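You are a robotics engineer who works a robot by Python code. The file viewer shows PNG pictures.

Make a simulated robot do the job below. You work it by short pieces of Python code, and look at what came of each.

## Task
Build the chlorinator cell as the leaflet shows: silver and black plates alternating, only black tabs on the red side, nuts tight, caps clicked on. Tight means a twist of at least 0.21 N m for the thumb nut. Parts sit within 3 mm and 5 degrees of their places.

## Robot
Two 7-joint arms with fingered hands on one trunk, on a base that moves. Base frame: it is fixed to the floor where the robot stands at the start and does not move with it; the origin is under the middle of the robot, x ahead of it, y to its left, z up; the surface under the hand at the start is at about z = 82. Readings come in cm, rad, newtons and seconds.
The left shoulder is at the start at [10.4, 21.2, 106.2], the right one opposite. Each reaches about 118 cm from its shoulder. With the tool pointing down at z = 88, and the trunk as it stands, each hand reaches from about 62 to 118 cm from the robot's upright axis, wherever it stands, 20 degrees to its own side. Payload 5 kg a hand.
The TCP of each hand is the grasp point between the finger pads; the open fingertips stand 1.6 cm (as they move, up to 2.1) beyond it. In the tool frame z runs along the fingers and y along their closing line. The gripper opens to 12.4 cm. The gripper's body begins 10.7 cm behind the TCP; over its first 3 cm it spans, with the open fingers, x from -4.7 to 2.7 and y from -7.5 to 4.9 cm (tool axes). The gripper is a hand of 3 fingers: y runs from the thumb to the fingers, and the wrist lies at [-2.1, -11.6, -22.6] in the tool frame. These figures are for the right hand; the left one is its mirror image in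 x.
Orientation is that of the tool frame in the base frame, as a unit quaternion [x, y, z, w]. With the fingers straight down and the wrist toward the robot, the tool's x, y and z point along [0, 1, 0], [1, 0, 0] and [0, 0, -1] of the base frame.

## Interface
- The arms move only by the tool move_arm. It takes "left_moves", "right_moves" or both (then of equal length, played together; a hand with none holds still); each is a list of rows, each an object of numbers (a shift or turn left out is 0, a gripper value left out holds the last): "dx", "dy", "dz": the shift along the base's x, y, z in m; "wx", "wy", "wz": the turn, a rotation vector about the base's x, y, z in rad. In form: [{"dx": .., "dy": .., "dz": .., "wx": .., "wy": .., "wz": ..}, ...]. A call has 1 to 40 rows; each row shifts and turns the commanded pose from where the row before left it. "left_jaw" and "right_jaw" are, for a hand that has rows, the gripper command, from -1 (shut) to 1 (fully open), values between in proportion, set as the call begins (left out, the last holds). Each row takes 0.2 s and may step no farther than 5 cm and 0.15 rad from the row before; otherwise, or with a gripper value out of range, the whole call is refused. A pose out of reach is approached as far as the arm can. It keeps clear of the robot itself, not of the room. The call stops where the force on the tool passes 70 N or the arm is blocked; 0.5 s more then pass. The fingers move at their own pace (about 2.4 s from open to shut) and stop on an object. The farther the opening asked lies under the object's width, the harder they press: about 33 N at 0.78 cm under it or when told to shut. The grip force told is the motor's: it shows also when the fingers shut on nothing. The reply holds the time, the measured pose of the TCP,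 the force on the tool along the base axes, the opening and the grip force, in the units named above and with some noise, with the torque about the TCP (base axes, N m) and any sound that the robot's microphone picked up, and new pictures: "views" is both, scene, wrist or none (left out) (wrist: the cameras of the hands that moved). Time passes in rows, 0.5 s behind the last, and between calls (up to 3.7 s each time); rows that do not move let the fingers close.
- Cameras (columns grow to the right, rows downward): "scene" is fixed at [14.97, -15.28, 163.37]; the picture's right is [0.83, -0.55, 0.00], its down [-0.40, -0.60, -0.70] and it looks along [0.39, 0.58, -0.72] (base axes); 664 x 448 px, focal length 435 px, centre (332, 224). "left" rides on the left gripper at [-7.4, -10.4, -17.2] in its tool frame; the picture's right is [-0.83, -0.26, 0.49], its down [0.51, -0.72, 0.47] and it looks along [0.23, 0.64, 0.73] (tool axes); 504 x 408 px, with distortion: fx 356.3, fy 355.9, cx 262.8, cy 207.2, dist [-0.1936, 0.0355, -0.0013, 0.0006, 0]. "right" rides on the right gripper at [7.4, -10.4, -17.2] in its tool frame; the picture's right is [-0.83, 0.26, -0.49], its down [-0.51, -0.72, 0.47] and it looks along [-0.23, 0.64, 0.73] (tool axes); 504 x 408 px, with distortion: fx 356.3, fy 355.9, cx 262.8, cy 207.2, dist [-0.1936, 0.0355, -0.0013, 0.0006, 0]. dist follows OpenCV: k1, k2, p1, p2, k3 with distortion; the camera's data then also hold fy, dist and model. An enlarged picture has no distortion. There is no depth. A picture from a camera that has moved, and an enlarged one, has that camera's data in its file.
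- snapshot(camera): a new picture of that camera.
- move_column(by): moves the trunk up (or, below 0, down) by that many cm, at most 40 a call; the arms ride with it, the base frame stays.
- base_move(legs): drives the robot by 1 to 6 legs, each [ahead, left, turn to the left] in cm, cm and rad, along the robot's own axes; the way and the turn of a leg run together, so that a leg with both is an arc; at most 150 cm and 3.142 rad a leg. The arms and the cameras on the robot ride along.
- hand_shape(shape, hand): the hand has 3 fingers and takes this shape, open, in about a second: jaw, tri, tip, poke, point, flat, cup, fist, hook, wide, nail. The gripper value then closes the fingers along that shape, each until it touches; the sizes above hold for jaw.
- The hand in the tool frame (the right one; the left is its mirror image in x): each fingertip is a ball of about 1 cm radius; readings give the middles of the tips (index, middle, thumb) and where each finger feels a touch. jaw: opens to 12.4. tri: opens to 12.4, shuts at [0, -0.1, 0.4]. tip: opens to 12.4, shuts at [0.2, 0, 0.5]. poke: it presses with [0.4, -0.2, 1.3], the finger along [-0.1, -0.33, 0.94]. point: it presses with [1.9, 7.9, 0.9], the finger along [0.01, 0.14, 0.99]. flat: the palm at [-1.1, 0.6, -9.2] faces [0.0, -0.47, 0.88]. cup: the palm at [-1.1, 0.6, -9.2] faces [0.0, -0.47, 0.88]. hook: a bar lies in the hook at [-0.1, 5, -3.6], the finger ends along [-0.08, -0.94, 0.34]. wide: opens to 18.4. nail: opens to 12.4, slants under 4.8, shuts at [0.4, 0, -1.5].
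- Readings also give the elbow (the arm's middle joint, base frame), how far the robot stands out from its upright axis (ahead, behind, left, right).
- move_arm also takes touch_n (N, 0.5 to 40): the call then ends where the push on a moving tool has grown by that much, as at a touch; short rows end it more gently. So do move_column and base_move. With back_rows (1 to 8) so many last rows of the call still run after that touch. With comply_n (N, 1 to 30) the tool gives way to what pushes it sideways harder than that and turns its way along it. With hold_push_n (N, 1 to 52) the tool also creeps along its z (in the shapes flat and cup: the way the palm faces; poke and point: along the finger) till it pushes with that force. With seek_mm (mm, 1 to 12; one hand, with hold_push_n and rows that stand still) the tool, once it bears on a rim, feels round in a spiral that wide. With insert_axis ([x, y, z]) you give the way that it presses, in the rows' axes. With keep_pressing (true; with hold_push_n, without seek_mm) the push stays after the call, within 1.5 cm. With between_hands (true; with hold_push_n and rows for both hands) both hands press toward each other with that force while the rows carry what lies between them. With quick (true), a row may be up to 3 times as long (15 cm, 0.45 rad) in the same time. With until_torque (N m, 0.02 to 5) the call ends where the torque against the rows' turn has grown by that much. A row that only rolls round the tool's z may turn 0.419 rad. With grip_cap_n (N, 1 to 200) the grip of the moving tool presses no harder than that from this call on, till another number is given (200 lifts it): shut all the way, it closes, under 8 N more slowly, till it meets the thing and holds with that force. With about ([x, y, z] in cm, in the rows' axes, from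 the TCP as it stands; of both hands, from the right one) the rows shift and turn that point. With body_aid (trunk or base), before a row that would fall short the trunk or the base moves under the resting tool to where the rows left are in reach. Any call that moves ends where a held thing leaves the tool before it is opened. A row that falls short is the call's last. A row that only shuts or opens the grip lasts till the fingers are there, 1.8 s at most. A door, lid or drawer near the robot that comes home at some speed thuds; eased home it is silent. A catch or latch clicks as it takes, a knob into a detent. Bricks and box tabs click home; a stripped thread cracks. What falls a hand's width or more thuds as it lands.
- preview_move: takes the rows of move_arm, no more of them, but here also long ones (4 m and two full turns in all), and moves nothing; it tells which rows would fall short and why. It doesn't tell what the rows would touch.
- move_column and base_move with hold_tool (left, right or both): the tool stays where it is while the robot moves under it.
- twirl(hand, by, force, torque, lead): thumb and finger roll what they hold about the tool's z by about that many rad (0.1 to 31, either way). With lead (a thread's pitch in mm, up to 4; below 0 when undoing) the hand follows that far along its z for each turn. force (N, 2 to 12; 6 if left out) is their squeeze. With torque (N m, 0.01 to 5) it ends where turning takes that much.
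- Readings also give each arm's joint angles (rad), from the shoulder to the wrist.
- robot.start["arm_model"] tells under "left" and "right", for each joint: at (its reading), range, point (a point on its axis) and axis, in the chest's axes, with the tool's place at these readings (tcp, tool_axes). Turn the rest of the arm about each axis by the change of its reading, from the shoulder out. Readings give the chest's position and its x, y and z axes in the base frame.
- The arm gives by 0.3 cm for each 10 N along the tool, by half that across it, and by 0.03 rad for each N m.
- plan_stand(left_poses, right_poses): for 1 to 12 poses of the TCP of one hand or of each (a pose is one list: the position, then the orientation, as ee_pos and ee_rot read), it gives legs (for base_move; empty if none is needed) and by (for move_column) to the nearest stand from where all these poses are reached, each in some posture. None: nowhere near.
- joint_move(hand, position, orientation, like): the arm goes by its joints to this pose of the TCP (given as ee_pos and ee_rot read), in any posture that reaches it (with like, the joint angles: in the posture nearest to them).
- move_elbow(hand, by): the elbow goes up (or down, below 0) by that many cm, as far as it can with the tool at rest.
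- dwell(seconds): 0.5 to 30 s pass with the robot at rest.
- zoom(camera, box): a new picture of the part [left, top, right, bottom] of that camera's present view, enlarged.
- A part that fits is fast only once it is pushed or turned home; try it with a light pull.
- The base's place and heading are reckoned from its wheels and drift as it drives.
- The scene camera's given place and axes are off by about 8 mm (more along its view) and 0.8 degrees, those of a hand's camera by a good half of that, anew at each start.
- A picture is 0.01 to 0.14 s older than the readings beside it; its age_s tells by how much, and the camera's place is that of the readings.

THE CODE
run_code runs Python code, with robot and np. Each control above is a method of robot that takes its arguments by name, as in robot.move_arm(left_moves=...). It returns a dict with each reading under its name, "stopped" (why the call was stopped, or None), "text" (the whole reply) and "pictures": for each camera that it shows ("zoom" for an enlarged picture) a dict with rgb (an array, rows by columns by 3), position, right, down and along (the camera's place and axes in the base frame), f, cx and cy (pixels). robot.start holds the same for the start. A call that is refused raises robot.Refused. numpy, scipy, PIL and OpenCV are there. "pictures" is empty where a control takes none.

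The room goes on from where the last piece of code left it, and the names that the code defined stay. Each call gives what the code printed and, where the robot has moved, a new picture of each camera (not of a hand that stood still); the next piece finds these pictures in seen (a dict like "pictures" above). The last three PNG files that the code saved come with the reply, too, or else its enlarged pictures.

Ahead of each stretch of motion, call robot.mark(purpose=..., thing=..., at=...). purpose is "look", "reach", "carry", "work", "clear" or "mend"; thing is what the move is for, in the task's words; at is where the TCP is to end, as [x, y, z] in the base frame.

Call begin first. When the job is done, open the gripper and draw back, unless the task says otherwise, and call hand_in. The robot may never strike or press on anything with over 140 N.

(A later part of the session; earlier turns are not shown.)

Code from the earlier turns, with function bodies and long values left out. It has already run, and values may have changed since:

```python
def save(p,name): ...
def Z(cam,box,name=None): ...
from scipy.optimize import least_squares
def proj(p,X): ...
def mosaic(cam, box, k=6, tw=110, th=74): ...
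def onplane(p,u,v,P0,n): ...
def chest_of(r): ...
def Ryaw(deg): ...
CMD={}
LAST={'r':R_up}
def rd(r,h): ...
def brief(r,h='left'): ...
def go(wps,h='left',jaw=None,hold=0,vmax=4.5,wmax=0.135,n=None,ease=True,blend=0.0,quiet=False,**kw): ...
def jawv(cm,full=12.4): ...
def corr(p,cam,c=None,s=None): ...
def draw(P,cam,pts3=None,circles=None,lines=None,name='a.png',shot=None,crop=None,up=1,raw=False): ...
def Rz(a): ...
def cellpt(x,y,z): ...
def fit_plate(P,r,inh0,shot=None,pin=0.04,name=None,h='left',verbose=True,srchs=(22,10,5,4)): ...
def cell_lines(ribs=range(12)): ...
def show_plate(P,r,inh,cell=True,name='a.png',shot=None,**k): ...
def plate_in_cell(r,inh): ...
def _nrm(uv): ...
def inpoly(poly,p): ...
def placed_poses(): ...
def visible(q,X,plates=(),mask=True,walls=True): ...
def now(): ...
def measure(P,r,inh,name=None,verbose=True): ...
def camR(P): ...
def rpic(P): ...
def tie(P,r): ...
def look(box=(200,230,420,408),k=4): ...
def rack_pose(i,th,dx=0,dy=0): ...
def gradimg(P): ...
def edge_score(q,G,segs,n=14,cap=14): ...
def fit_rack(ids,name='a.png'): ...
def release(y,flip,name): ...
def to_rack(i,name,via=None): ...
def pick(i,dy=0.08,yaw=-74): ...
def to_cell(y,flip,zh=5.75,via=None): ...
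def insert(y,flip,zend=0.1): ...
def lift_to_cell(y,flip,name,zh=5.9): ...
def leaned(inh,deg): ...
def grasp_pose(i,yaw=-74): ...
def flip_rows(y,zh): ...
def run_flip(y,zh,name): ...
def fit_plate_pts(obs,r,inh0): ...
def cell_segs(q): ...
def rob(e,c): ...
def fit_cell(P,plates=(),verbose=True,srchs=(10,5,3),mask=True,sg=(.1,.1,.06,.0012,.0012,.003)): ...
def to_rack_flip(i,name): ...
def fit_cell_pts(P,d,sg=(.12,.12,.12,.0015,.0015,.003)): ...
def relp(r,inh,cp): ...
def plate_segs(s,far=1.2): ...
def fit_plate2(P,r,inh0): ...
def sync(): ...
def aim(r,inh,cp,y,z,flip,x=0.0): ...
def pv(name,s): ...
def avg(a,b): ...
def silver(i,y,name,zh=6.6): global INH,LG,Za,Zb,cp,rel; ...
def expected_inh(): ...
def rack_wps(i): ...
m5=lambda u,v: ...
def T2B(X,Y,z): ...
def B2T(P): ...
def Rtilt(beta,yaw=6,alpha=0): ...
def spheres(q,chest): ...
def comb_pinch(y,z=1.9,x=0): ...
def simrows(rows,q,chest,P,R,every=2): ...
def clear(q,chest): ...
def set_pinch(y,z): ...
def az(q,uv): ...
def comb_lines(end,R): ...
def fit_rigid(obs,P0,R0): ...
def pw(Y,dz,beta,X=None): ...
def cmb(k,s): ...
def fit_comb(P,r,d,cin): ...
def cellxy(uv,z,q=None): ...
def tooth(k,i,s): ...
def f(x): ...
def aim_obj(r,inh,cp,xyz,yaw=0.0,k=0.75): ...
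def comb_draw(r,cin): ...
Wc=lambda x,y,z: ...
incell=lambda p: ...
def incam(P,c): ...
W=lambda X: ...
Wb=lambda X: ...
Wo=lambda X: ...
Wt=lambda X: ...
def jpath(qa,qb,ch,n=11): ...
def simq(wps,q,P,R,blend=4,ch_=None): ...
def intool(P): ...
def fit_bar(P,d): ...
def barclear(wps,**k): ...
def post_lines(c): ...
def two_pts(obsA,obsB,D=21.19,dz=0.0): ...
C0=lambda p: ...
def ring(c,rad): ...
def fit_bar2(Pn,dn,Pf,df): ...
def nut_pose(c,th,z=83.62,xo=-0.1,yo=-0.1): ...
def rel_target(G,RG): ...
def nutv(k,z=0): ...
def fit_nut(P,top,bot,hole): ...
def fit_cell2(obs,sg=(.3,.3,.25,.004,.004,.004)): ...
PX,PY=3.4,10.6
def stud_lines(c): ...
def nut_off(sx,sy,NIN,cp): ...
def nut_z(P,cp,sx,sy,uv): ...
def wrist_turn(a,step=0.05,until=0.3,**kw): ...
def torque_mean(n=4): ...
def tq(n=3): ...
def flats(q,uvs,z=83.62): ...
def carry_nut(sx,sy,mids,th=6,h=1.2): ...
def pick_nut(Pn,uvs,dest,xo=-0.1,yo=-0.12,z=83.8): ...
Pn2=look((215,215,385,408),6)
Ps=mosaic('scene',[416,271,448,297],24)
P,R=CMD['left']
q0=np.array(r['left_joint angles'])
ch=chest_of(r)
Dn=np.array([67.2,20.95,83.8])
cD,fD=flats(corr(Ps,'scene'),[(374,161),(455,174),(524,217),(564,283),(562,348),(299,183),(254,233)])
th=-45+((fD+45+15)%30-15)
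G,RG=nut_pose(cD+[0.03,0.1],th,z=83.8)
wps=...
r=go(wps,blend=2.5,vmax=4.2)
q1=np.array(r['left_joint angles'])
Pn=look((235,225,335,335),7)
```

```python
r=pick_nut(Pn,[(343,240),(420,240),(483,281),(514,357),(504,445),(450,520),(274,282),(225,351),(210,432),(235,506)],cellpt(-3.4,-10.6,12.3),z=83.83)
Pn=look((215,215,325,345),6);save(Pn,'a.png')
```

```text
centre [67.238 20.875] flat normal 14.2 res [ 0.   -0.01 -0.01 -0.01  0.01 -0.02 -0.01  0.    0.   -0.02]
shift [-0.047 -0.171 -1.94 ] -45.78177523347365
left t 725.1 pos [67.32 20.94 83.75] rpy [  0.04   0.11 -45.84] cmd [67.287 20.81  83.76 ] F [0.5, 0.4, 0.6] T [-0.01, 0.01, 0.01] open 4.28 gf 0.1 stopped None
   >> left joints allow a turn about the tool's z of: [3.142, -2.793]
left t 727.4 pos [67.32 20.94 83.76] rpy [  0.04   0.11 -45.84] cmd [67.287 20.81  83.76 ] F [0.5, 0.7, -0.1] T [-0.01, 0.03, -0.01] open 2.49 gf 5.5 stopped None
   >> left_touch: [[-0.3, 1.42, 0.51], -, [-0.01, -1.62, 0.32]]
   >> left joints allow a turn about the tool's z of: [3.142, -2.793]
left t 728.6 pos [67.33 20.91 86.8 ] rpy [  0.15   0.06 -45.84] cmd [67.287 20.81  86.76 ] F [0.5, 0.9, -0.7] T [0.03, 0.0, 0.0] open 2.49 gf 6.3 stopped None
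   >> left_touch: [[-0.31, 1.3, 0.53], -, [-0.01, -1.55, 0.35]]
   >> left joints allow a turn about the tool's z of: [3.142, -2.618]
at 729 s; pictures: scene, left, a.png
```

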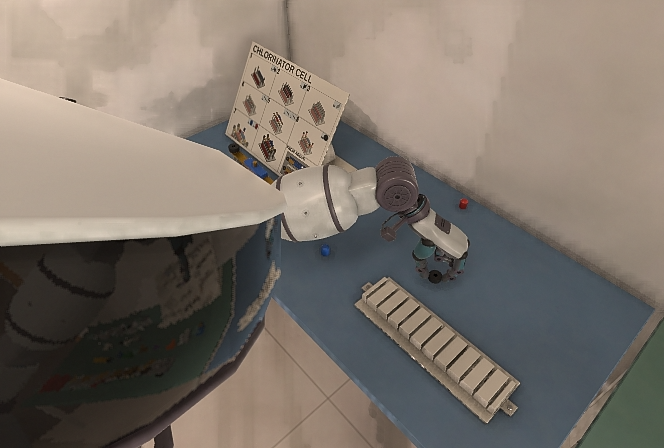

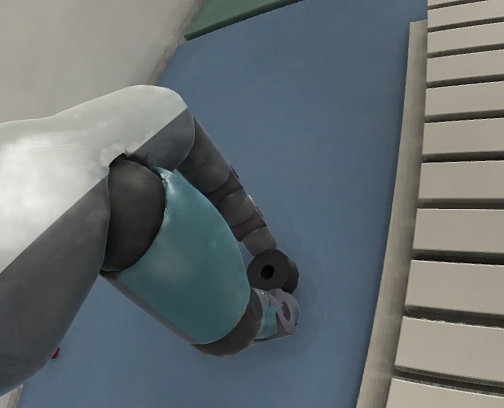

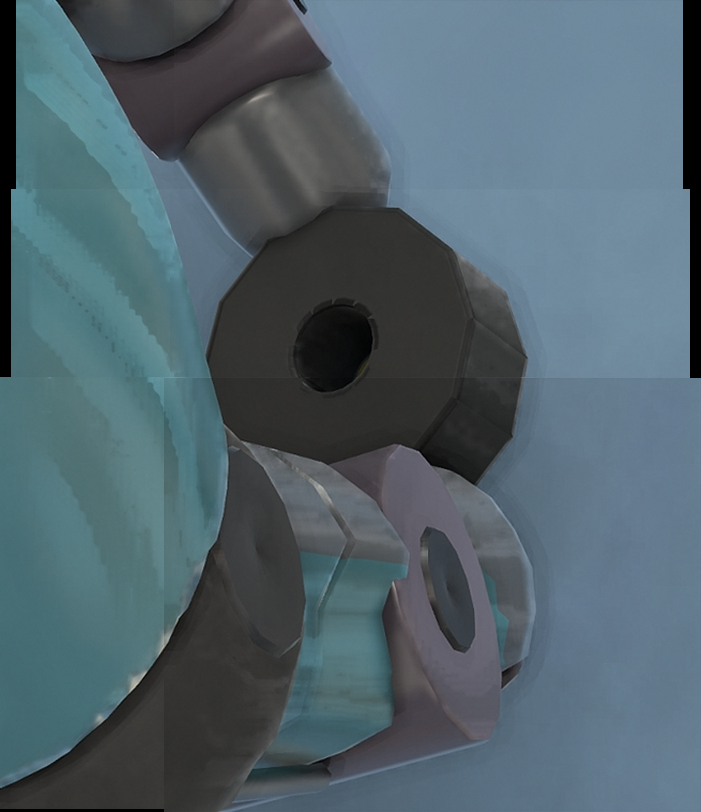

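```python
NIN=fit_nut(Pn,{0:(333,207),1:(399,208),2:(454,250),3:(474,318),4:(458,397),10:(222,301),11:(270,240)},{2:(506,290),3:(527,358),4:(513,437)},(334,348))
wps=carry_nut(-1,-1,[(np.array([63,27,93.]),Ryaw(-38)),(np.array([47,48,99.3]),Ryaw(-3))],th=10)
r=go(wps,blend=2.5,vmax=4.2,hold=1)
print(r['left_joint angles'],r['left_elbow'])
Pb=look((60,150,420,408),4);save(Pb,'a.png')
Pn=look((250,230,400,380),7);save(Pn,'b.png')
```

```text
res [ 0.9 -1.   1.7  0.  -1.3 -2.   0.6 -0.3 -0.   1.9 -0.5  1.1 -0.9  0.4 -0.2  0.4  1.1  0.3 -0.1 -0.2 -1.4 -0.8  1.9]
nut top in tool [-0.127 -0.101  0.153] [-0.7  0.5 -3.2] bottom [-0.145 -0.116  1.793]
[42.474 57.468 97.062]
  end q [-0.29  0.83  0.82  2.25  0.96 -1.31  0.26] elbow [-11.  58. 105.] min clear leaf/wall/table/cell [19.3 28.3  8.   4.9] margin 0.2 max step 0.21 rows 13
left t 731.9 pos [42.57 57.42 97.05] rpy [-0.22  0.26  9.65] cmd [42.474 57.468 97.062] F [-0.3, -0.2, -0.8] T [0.01, 0.0, -0.02] open 2.48 gf 6.4 stopped None
   >> left_touch: [[-0.31, 1.46, 0.44], -, [0.1, -1.63, 0.33]]
   >> left joints allow a turn about the tool's z of: [3.665, -1.222]
[-0.244, 0.801, 0.806, 2.251, 0.953, -1.354, 0.222] [-10.44, 57.48, 103.56]
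at 732 s; pictures: scene, left, a.png, b.png
```

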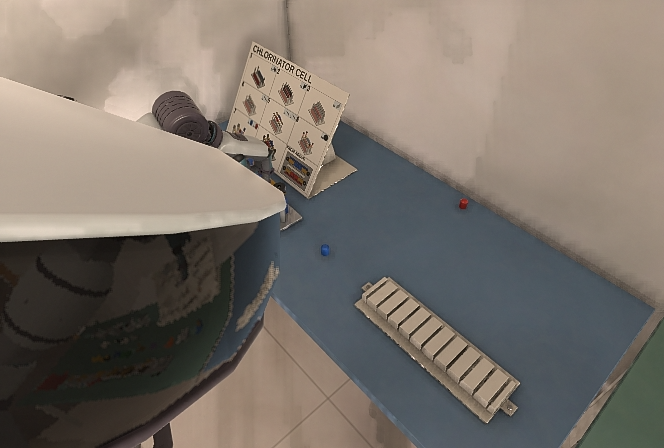

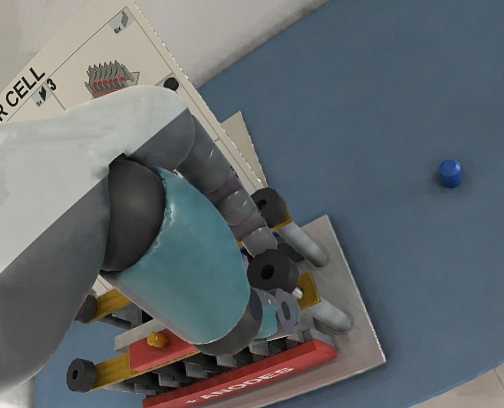

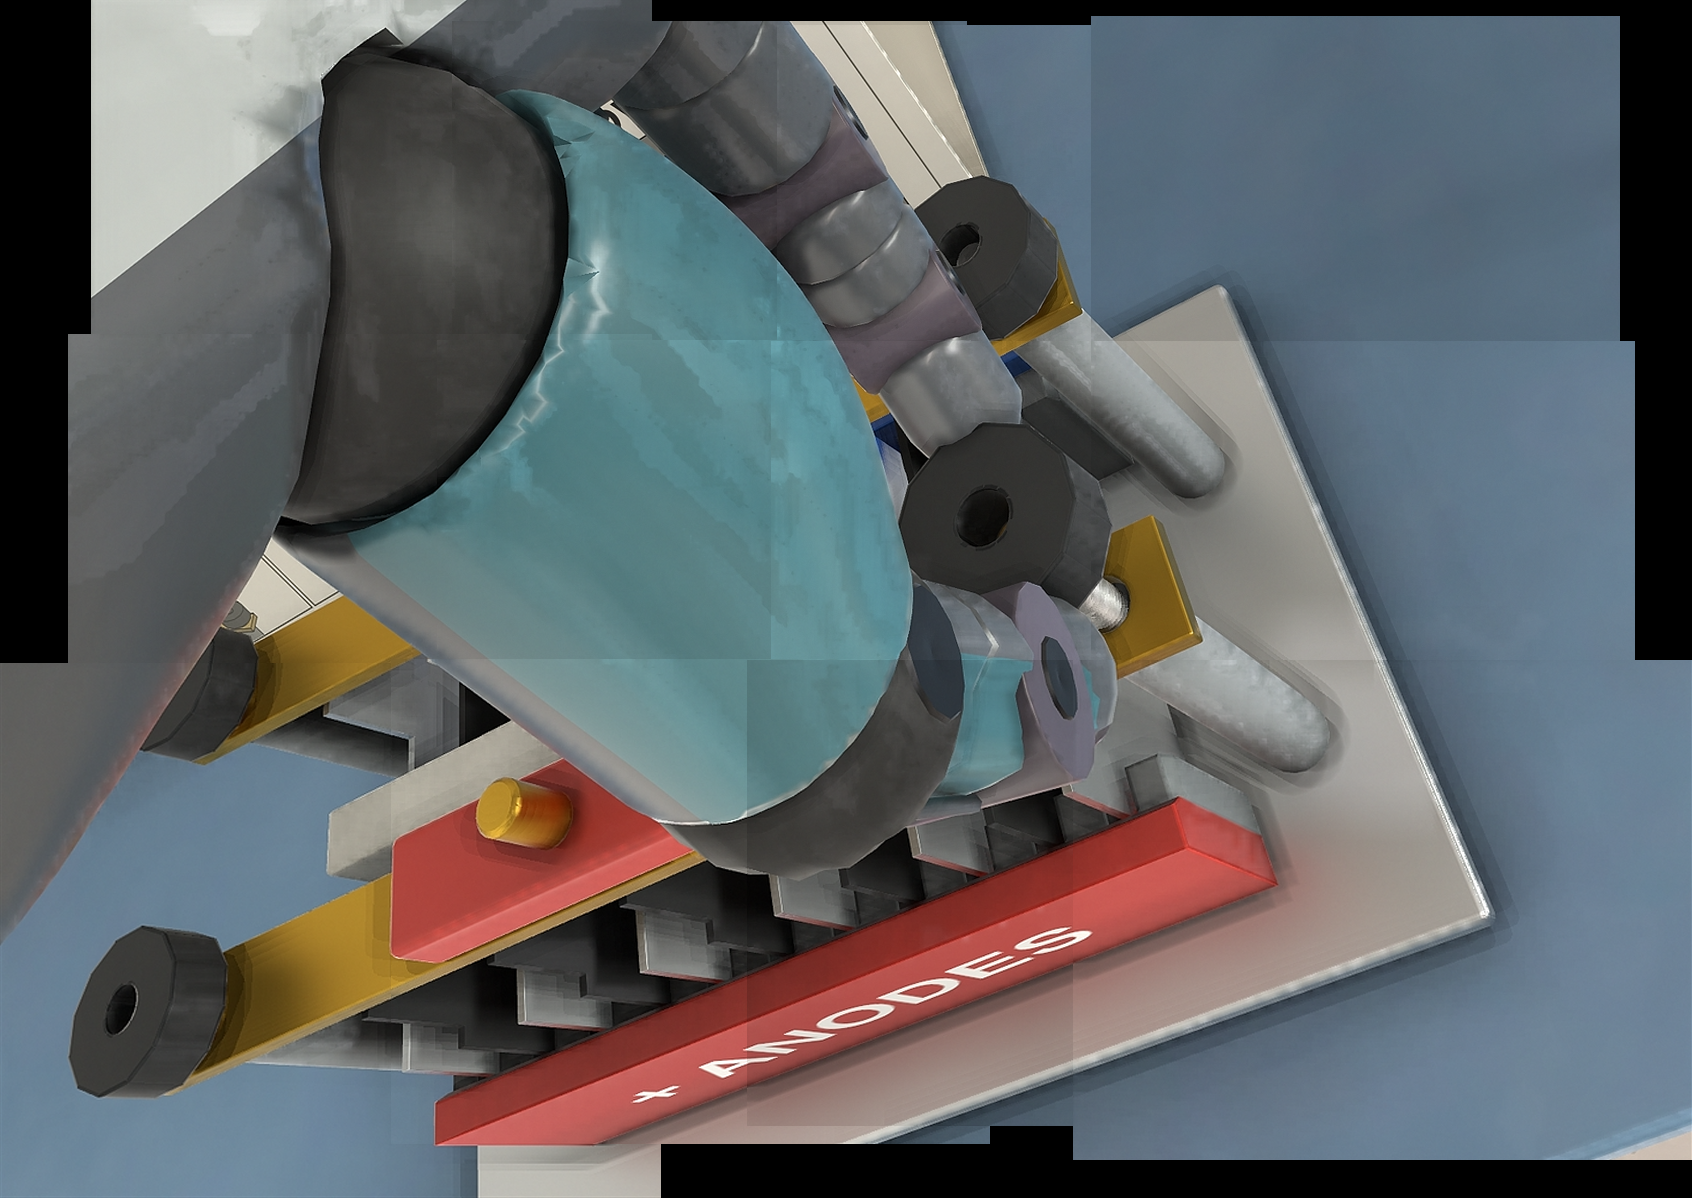

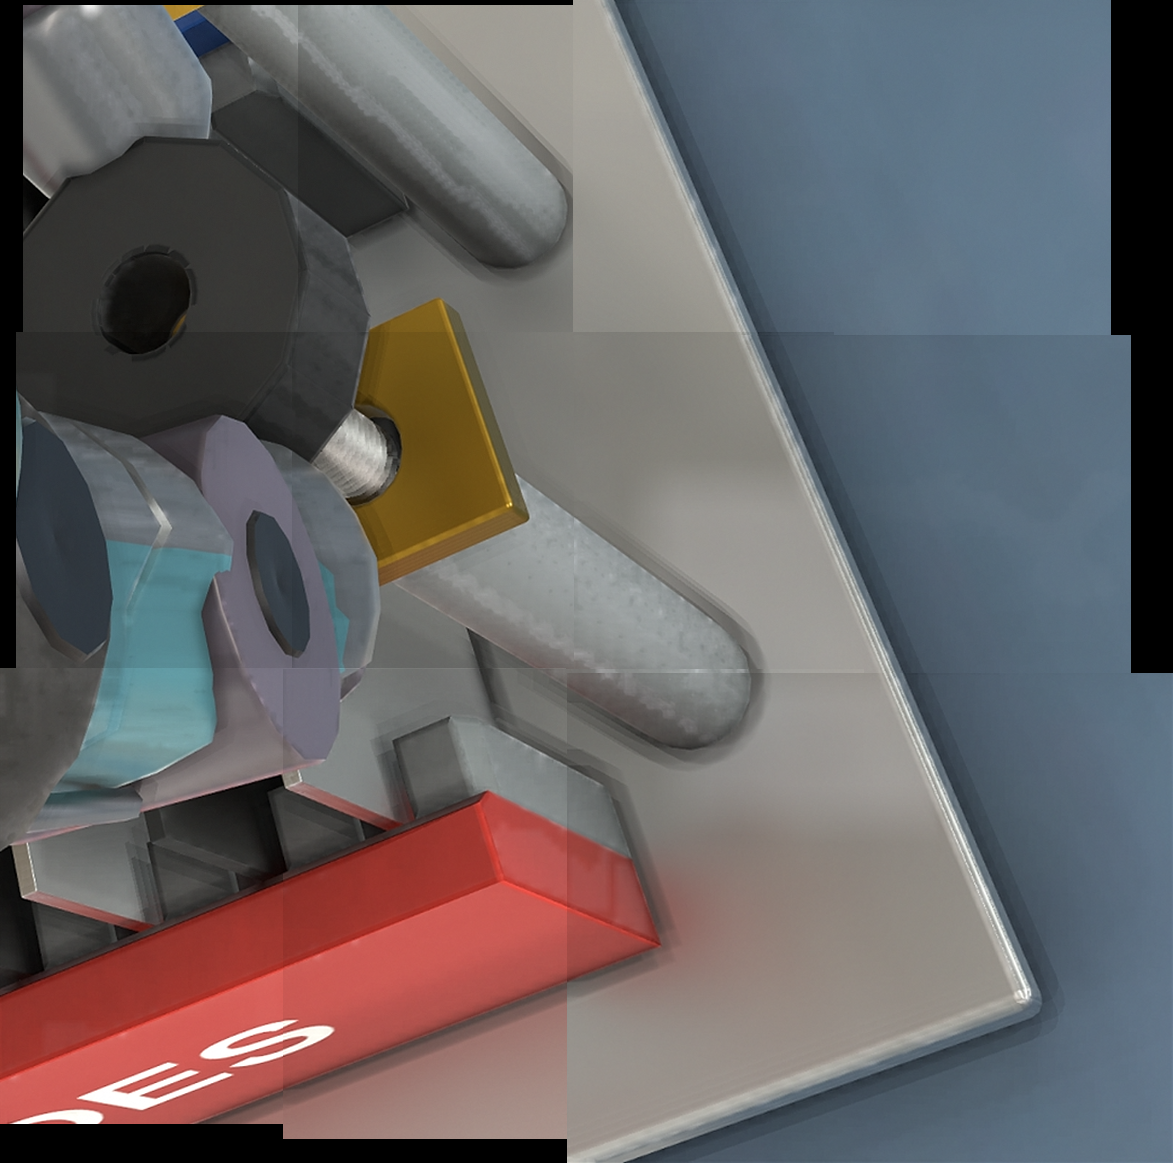

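```python
cp=fit_cell2([(Pn,[((-PX,-PY,9.93),(352,457))],2),(Pn,[((-PX,-PY,0),(690,683)),((PX,-PY,0),(513,214)),((-6.1,-9.154,5.0),(502,879)),((-6.1,-9.154,0),(660,944))],5),(Pb,[((PX,-PY,11.7),(961,245)),((-PX,PY,11.7),(121,1008))],3)])
draw(Pn,'left',lines=stud_lines(cp),name='b.png')
e=nut_off(-1,-1,NIN,cp)
if np.linalg.norm(e[:2])<0.35:
    P,R=CMD['left'];p0,_=rd(r,'left');d=e*[1,1,0]
    r=go([(P+d+[0,0,-0.6],R),(P+d+[0,0,-2.6],R)],vmax=0.25,touch_n=2.5)
    dp=rd(r,'left')[0]-p0;print(dp,r['left_fingertips'])
    Pn=look((215,215,385,408),6);save(Pn,'a.png')
```

```text
[ 0.1 -0.3 -0.3 -0.3  0.3  0.2 -0.   0.5 -0.1  0.5 -0.3 -0.   0.2  0.3]
cell shift [ 0.066  0.024 -0.053] [ 0.512 -1.077 -1.742]
stud - nut bottom (base) [-0.055  0.084 -1.251]
left t 734.6 pos [42.36 57.6  95.22] rpy [-0.06  0.25  9.66] cmd [42.36 57.6  95.22] F [0.0, 0.2, 0.5] T [0.0, -0.02, 0.0] open 2.44 gf 6.1 stopped stopped in row 11 (left hand): the force on the tool changed by as much as was asked; the commanded pose now lies on the row's line, as far along as the tool got
   >> left_touch: [[-0.34, 1.46, 0.46], -, [-0.07, -1.57, 0.36]]
   >> left joints allow a turn about the tool's z of: [2.269, -1.222]
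   >> stopped in row 11 (left hand): the force on the tool changed by as much as was asked; the commanded pose now lies on the row's line, as far along as the tool got
[-0.21  0.18 -1.83] [[-0.22, 2.12, 0.45], [1.2, -0.17, -7.07], [-0.07, -2.41, 0.35]]
at 735 s; pictures: scene, left, b.png, a.png
```

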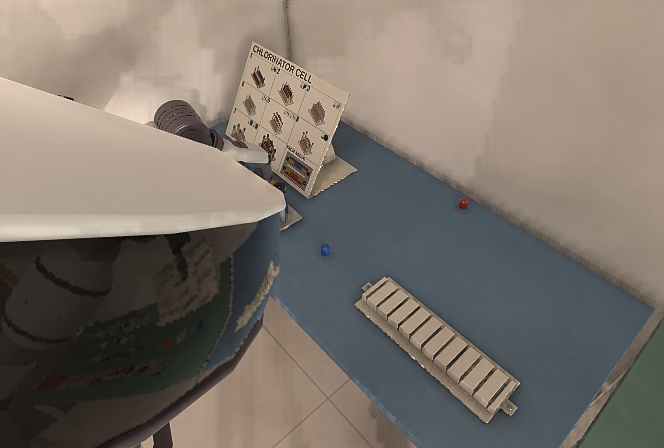

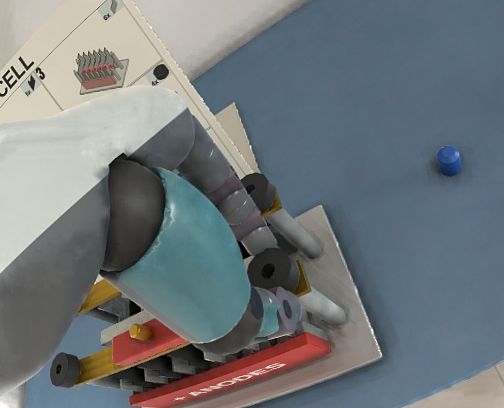

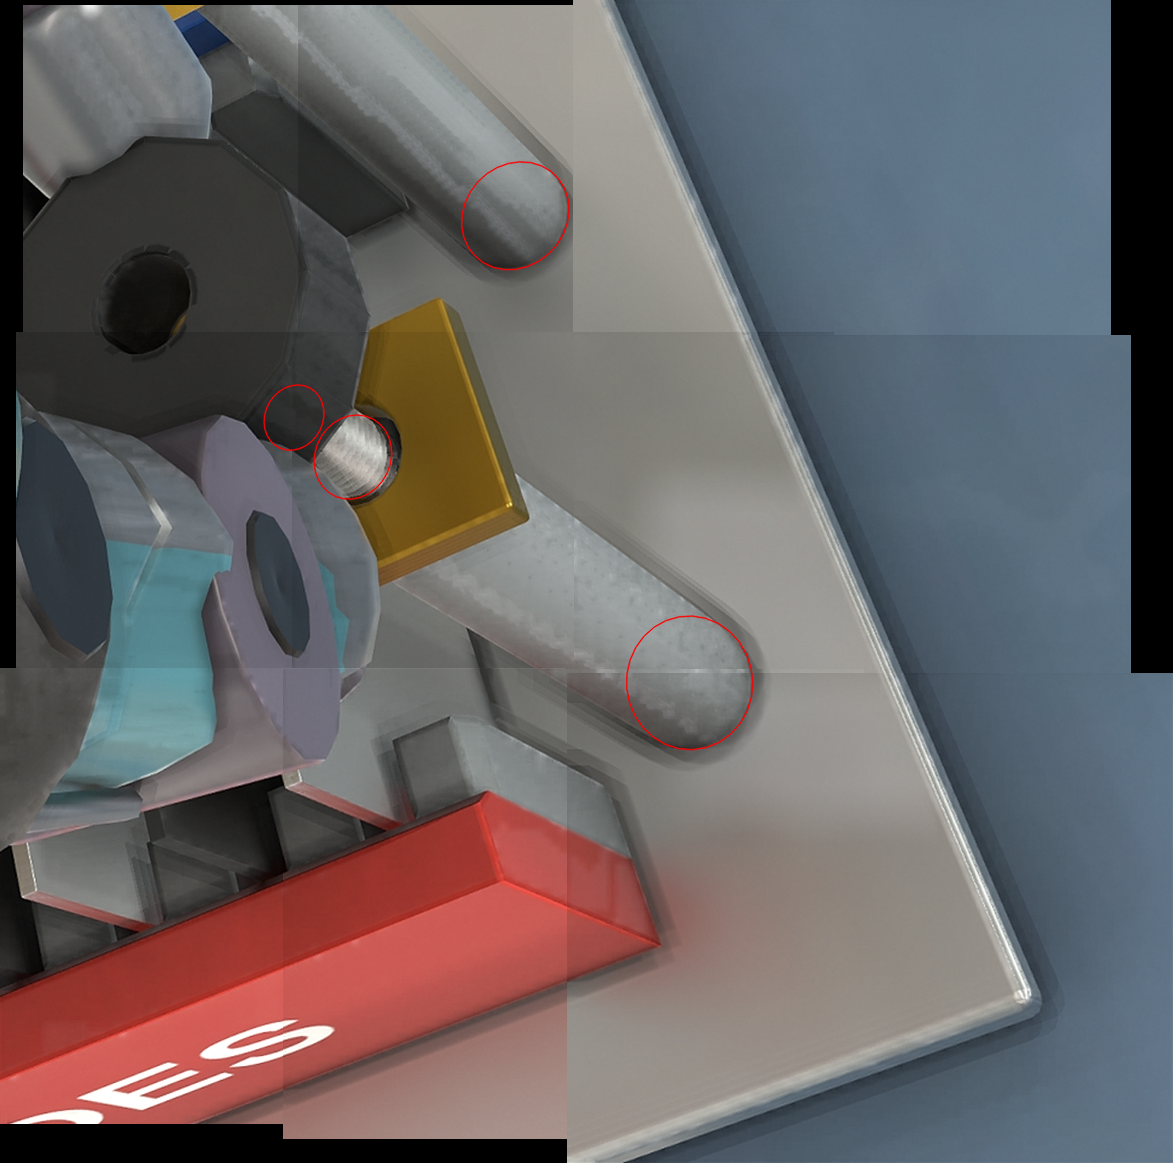

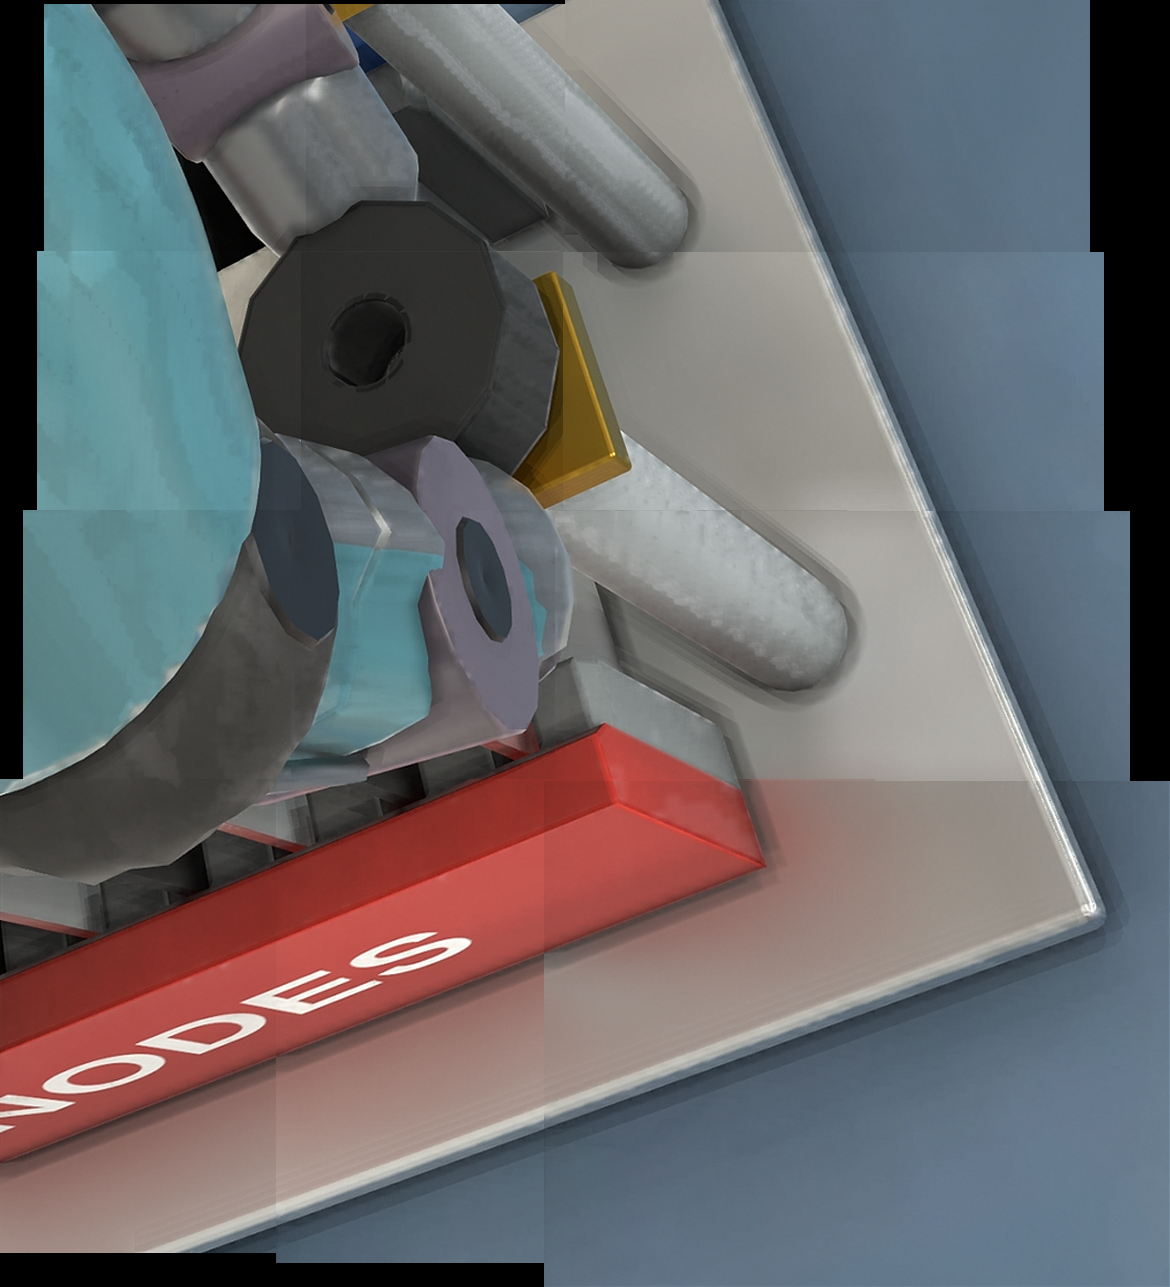

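```python
robot.mark(purpose="work",thing="thumb nut",at=list(CMD['left'][0]-[0,0,0.5]))
r=robot.twirl(hand='left',by=18.0,force=7,torque=0.1,lead=1.8);LAST['r']=r;brief(r);print(r['left_fingertips'])
Pn2=look((215,215,385,408),6);save(Pn2,'a.png');Z('left',[252,253,284,285],'b.png');
```

```text
left t 796.9 pos [42.42 57.56 94.73] rpy [-0.09 -0.07  9.98] cmd [42.36 57.6  95.22] F [0.2, -1.1, -0.4] T [0.0, -0.01, -0.02] open 4.66 gf 0.1 stopped the twist at the wrist rose to the torque asked for
   >> fingers rolled: 17.698
   >> strokes: 27
   >> stopped: the twist at the wrist rose to the torque asked for
[[0.02, 3.34, 0.55], [1.18, -0.38, -5.72], [-0.03, -3.45, 0.32]]
at 797 s; pictures: scene, left, a.png, b.png
```

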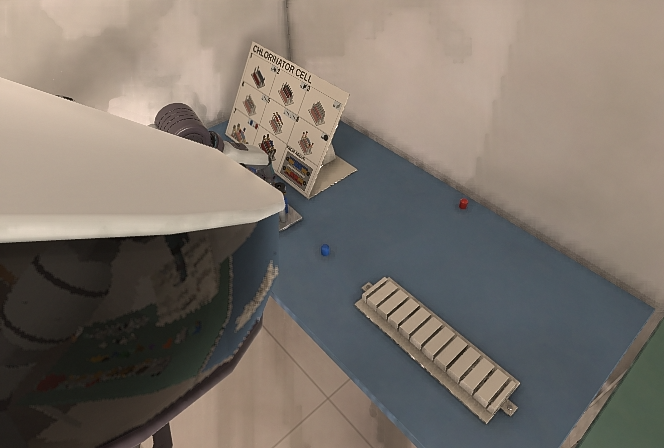

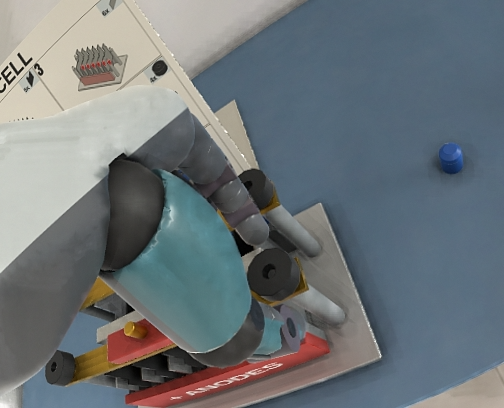

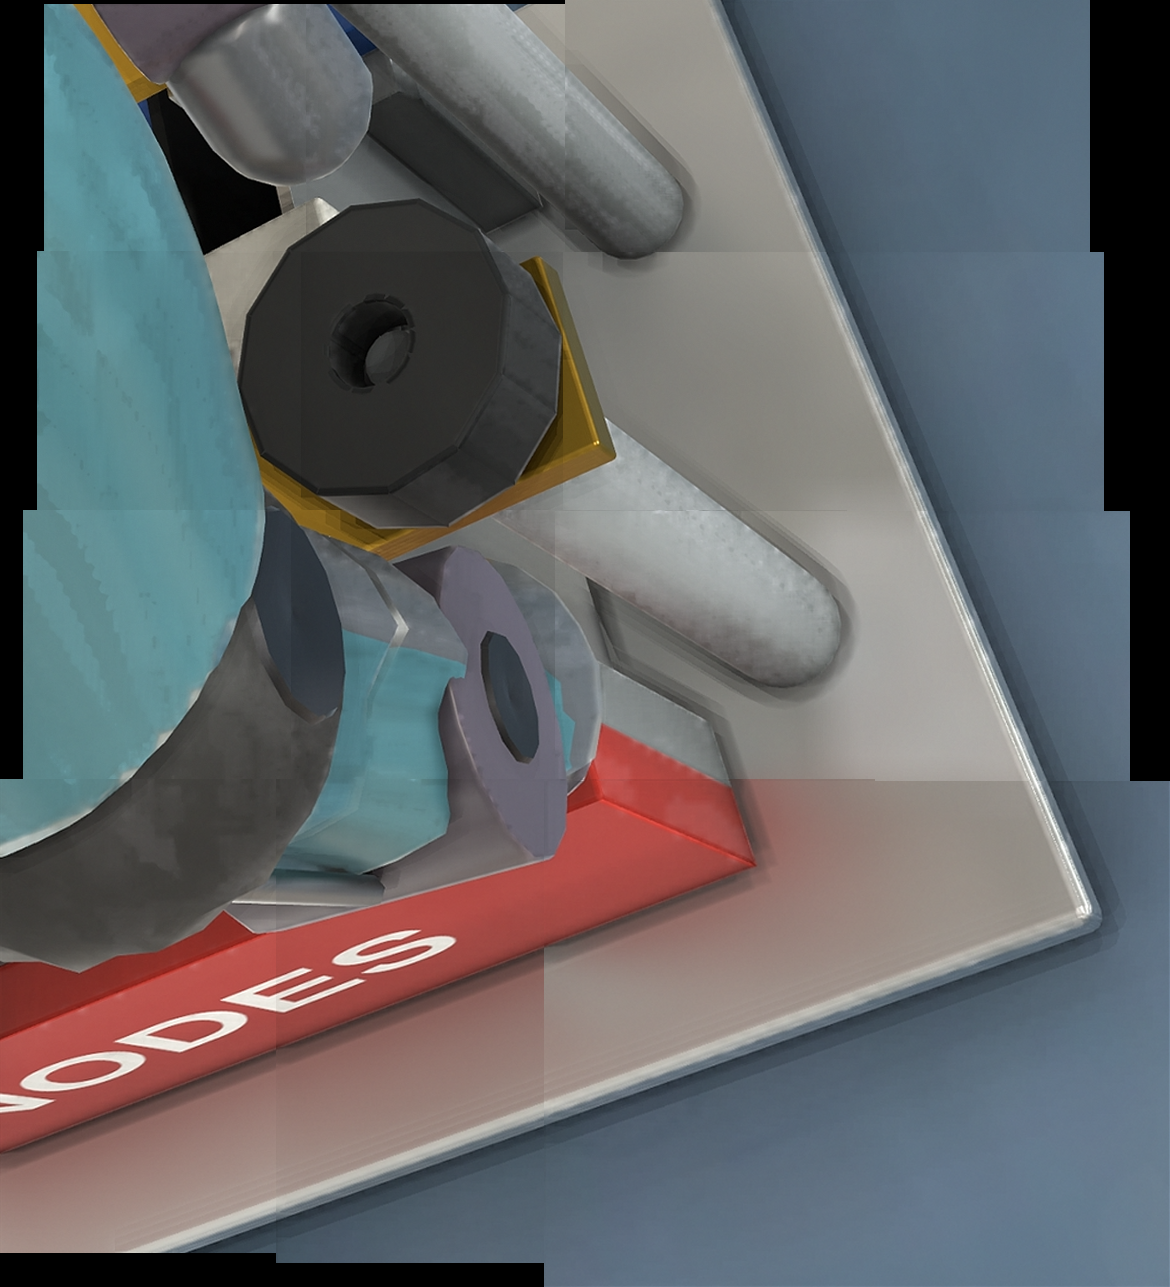

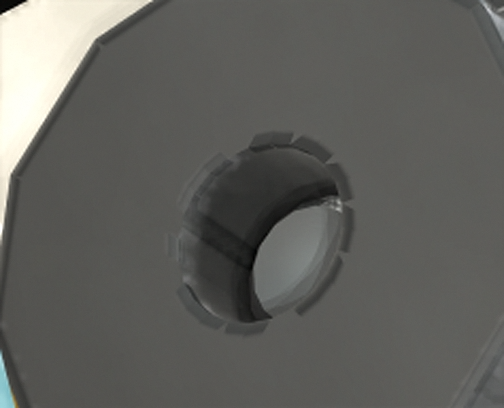

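```python
sync();P,R=CMD['left']
R2=Rz(np.radians(6))@R;P2=P-0.07*R[:,0]
r=go([(P2,R2)],jaw=jawv(3.6),n=1,quiet=True)
r=go([(P2,R2)],jaw=-1,n=1,hold=2,grip_cap_n=19)
r=wrist_turn(-1.0,step=0.04,until=0.31)
tq(2)
Pn2=look((215,215,385,408),6);save(Pn2,'a.png')
```

```text
left t 799.4 pos [42.38 57.47 94.76] rpy [-0.25 -0.05 15.94] cmd [42.432 57.491 94.73 ] F [0.7, -0.6, -0.6] T [0.03, -0.03, -0.06] open 2.52 gf 19.3 stopped None
   >> left_touch: [[-0.06, 1.3, 0.43], -, [-0.19, -1.61, 0.27]]
   >> left joints allow a turn about the tool's z of: [3.665, -1.047]
left t 806.0 pos [42.42 57.45 94.83] rpy [  0.29  -0.19 -23.26] cmd [42.42 57.45 94.83] F [1.7, -0.9, 0.3] T [-0.03, -0.06, 0.3] open 2.52 gf 18.9 stopped stopped in row 19 (left hand): the torque grew by the amount asked; the commanded pose is now the measured one
   >> left_touch: [[-0.16, 1.44, 0.48], -, [0.04, -1.6, 0.25]]
   >> left joints allow a turn about the tool's z of: [2.967, -1.745]
   >> stopped in row 19 (left hand): the torque grew by the amount asked; the commanded pose is now the measured one
[[-0.26, 1.99, 0.51], [1.18, -0.19, -7.09], [0.03, -2.33, 0.28]]
T [ 0.    -0.05   0.285] [0.29 0.28] F [ 0.4 -1.6 -0.1]
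at 807 s; pictures: scene, left, a.png
```

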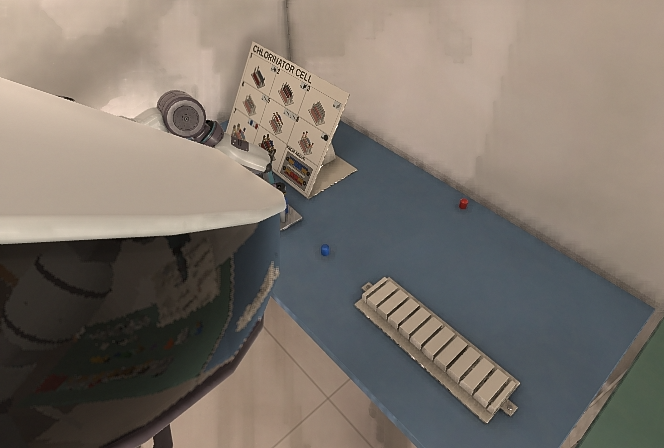

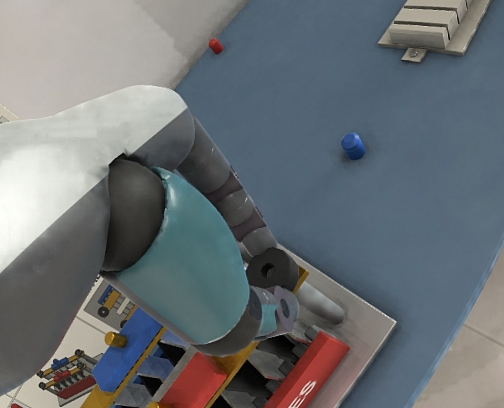

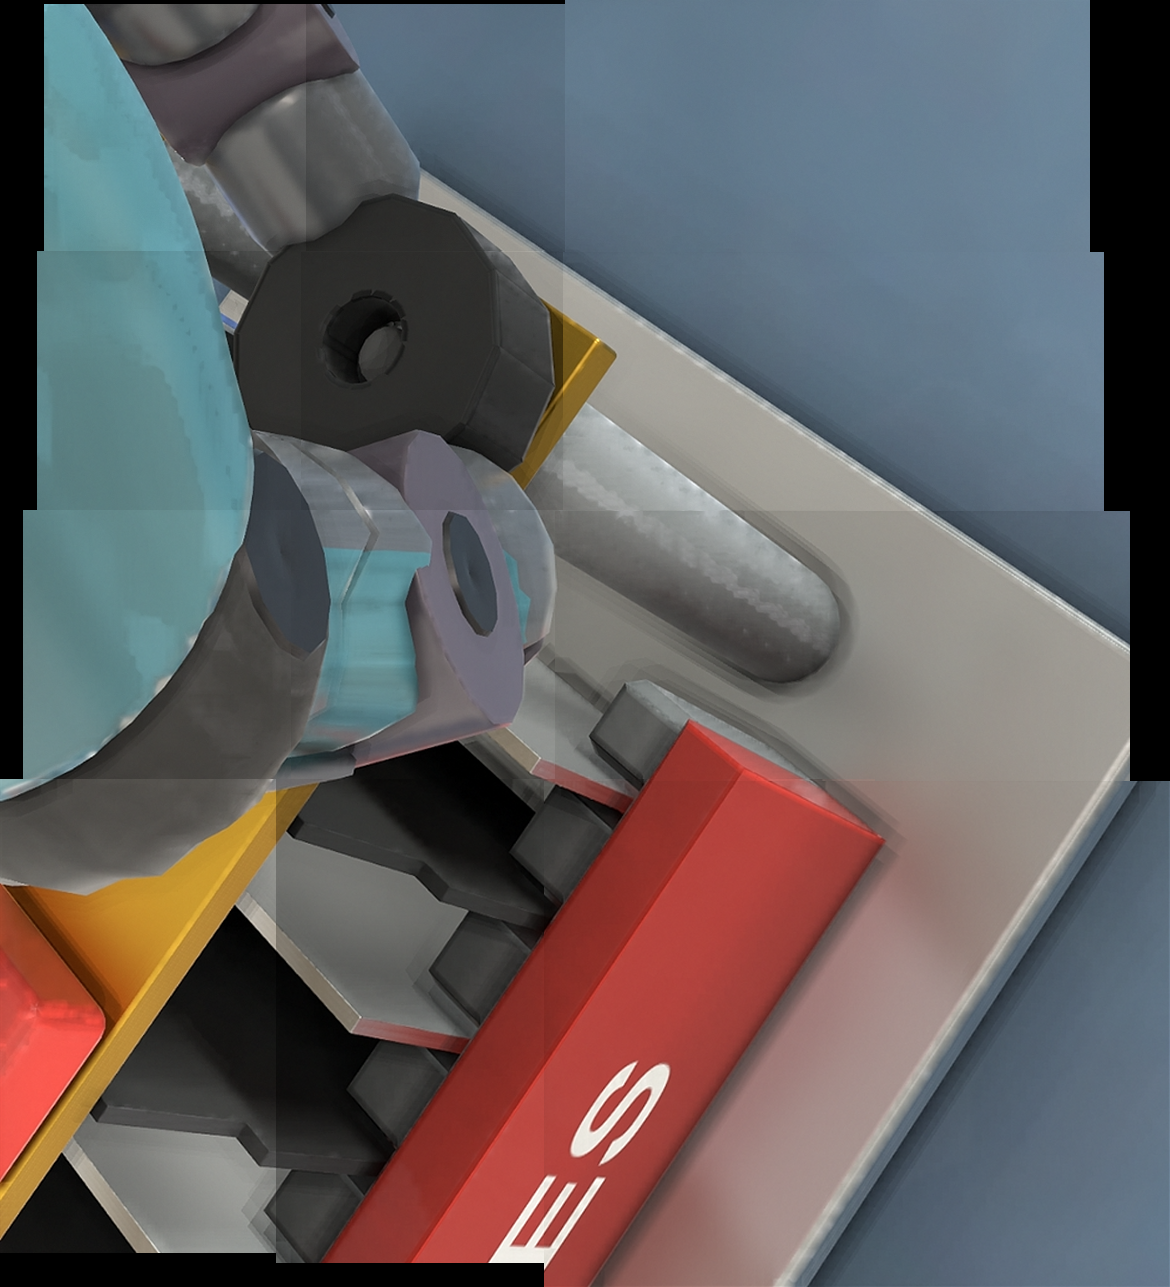

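```python
Ps=mosaic('scene',[309,237,341,263],24);save(Ps,'b.png')
P,R=CMD['left'];r=LAST['r'];q0=np.array(r['left_joint angles']);ch=chest_of(r)
th=-20;G,RG=nut_pose([52.68,43.33],th,z=83.85)
wps=[(P+[0,0,5],R),(np.array([49,48,96.5]),RG),(G+[0,0,6],RG),(G+[0,0,2.6],RG)]
qe=simq(wps+[(G,RG)],q0,P,R,blend=2.5);print(clear(qe,ch))
print(proj(corr(Ps,'scene'),[[52.645,43.266,84.29],[52.645,43.266,82.0]]))
```

```text
end q [ 0.01  1.01  0.13  2.07  0.99 -0.97  0.01] elbow [  0.  62. 106.] min clear leaf/wall/table/cell [17.5 38.4  4.   4.2] margin 0.33 max step 0.16 rows 9
leaf 17.5 palm2 | wall 38.4 pip | table 4.0 pip | cell 6.7 flange
[[391.875 223.307]
 [394.819 369.878]]
at 807 s; pictures: b.png
```

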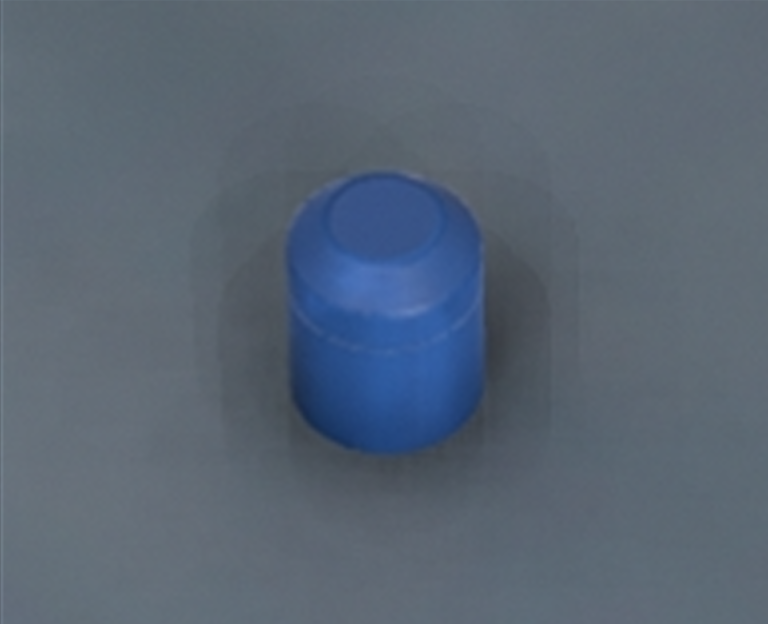

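```python
robot.mark(purpose="clear",thing="thumb nut",at=list(P+[0,0,5]))
r=go([(P,R)],jaw=jawv(3.8),n=1,hold=1,quiet=True)
robot.mark(purpose="reach",thing="blue cap",at=list(G))
r=go(wps,blend=2.5,vmax=3.6)
q1=np.array(r['left_joint angles']);print(q1,r['left_elbow'],clear(q1,chest_of(r)))
Pn=look((235,225,335,335),7);save(Pn,'a.png')
```

```text
left t 811.3 pos [52.75 43.82 86.37] rpy [ -0.19   0.13 -20.62] cmd [52.808 43.39  86.45 ] F [-0.1, -0.2, 0.6] T [0.0, 0.03, 0.0] open 3.91 gf 0.0 stopped None
   >> left joints allow a turn about the tool's z of: [3.316, -1.571]
[ 0.016  1.018  0.178  2.093  1.031 -1.021 -0.01 ] [0.41, 62.31, 106.98] leaf 18.1 palm2 | wall 38.3 pip | table 6.7 pip | cell 7.5 palm
at 811 s; pictures: scene, left, a.png
```

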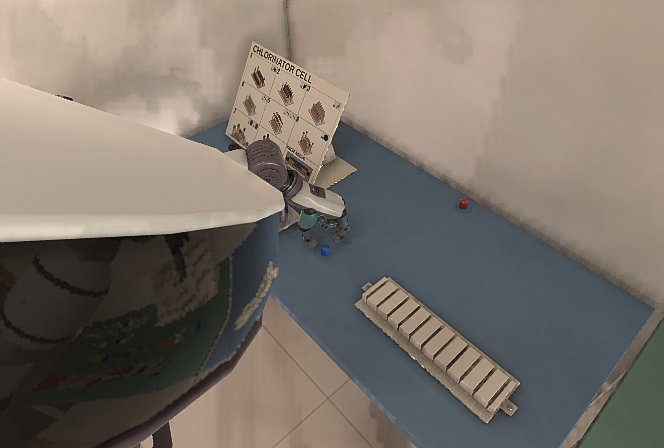

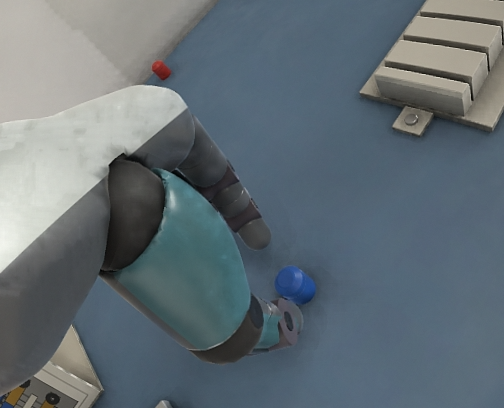

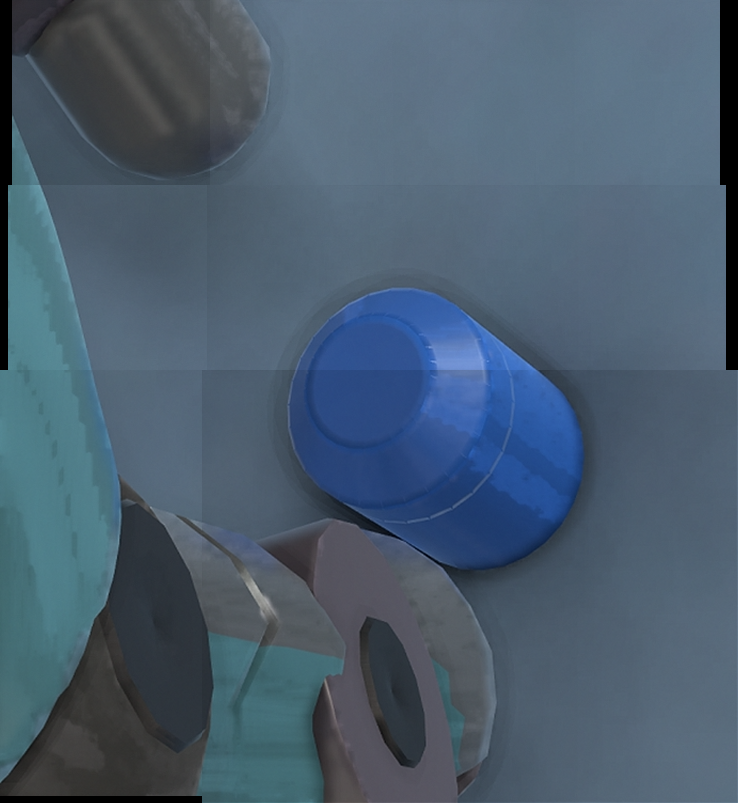

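```python
def ringres(q,c,z,rad,uvs,axis=np.array([0,0,1.])):
    o=np.array([c[0],c[1],z]);return [np.linalg.norm(onplane(q,*uv,o,axis)-o)-rad for uv in uvs]
q=corr(Pn,'left')
top=[(305,392),(433,368),(380,314),(356,449),(322,340),(415,425)];cone=[(288,405),(400,288),(489,385),(378,509),(320,325),(460,465)];bot=[(584,450),(478,570),(555,530),(572,400)];seam=[(513,395),(400,523),(482,485)]
f=lambda x:np.array(ringres(q,x[:2],82+x[3],x[4],top)+ringres(q,x[:2],82+x[5],x[2],cone)+ringres(q,x[:2],82.05,x[2],bot)+ringres(q,x[:2],82+x[6],x[2],seam))
s=least_squares(f,[52.7,43.3,1.0,2.3,0.55,1.9,1.4]);print(s.x,s.fun.round(2));CAPS=s.x[2:]
pt,Rt=rd(r,'left');print(Rt.T@(np.array([*s.x[:2],84.3])-pt))
```

```text
[52.472 43.405  0.994  2.516  0.618  2.141  1.646] [-0.    0.   -0.01 -0.02  0.02  0.02 -0.01 -0.01 -0.02  0.02  0.01  0.    0.   -0.   -0.01  0.03 -0.01  0.    0.01]
[-0.479 -0.109  2.072]
at 811 s; pictures: none, as the robot has not moved
```

```python
G,RG=nut_pose(s.x[:2],-20.6,z=83.87,xo=-0.14,yo=-0.1);Pg,Rg=rel_target(G,RG)
r=go([(Pg+[0,0,1.2],Rg),(Pg,Rg)],jaw=jawv(3.4),vmax=0.8,touch_n=4,blend=0.4)
Pn=look((215,215,325,345),6);save(Pn,'a.png')
```

```text
left t 812.9 pos [52.76 43.26 83.79] rpy [ -0.25   0.04 -20.62] cmd [52.673 43.071 83.95 ] F [-0.7, 0.0, 0.6] T [0.0, -0.03, 0.03] open 3.62 gf 0.1 stopped None
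   >> left joints allow a turn about the tool's z of: [3.316, -3.316]
at 813 s; pictures: scene, left, a.png
```

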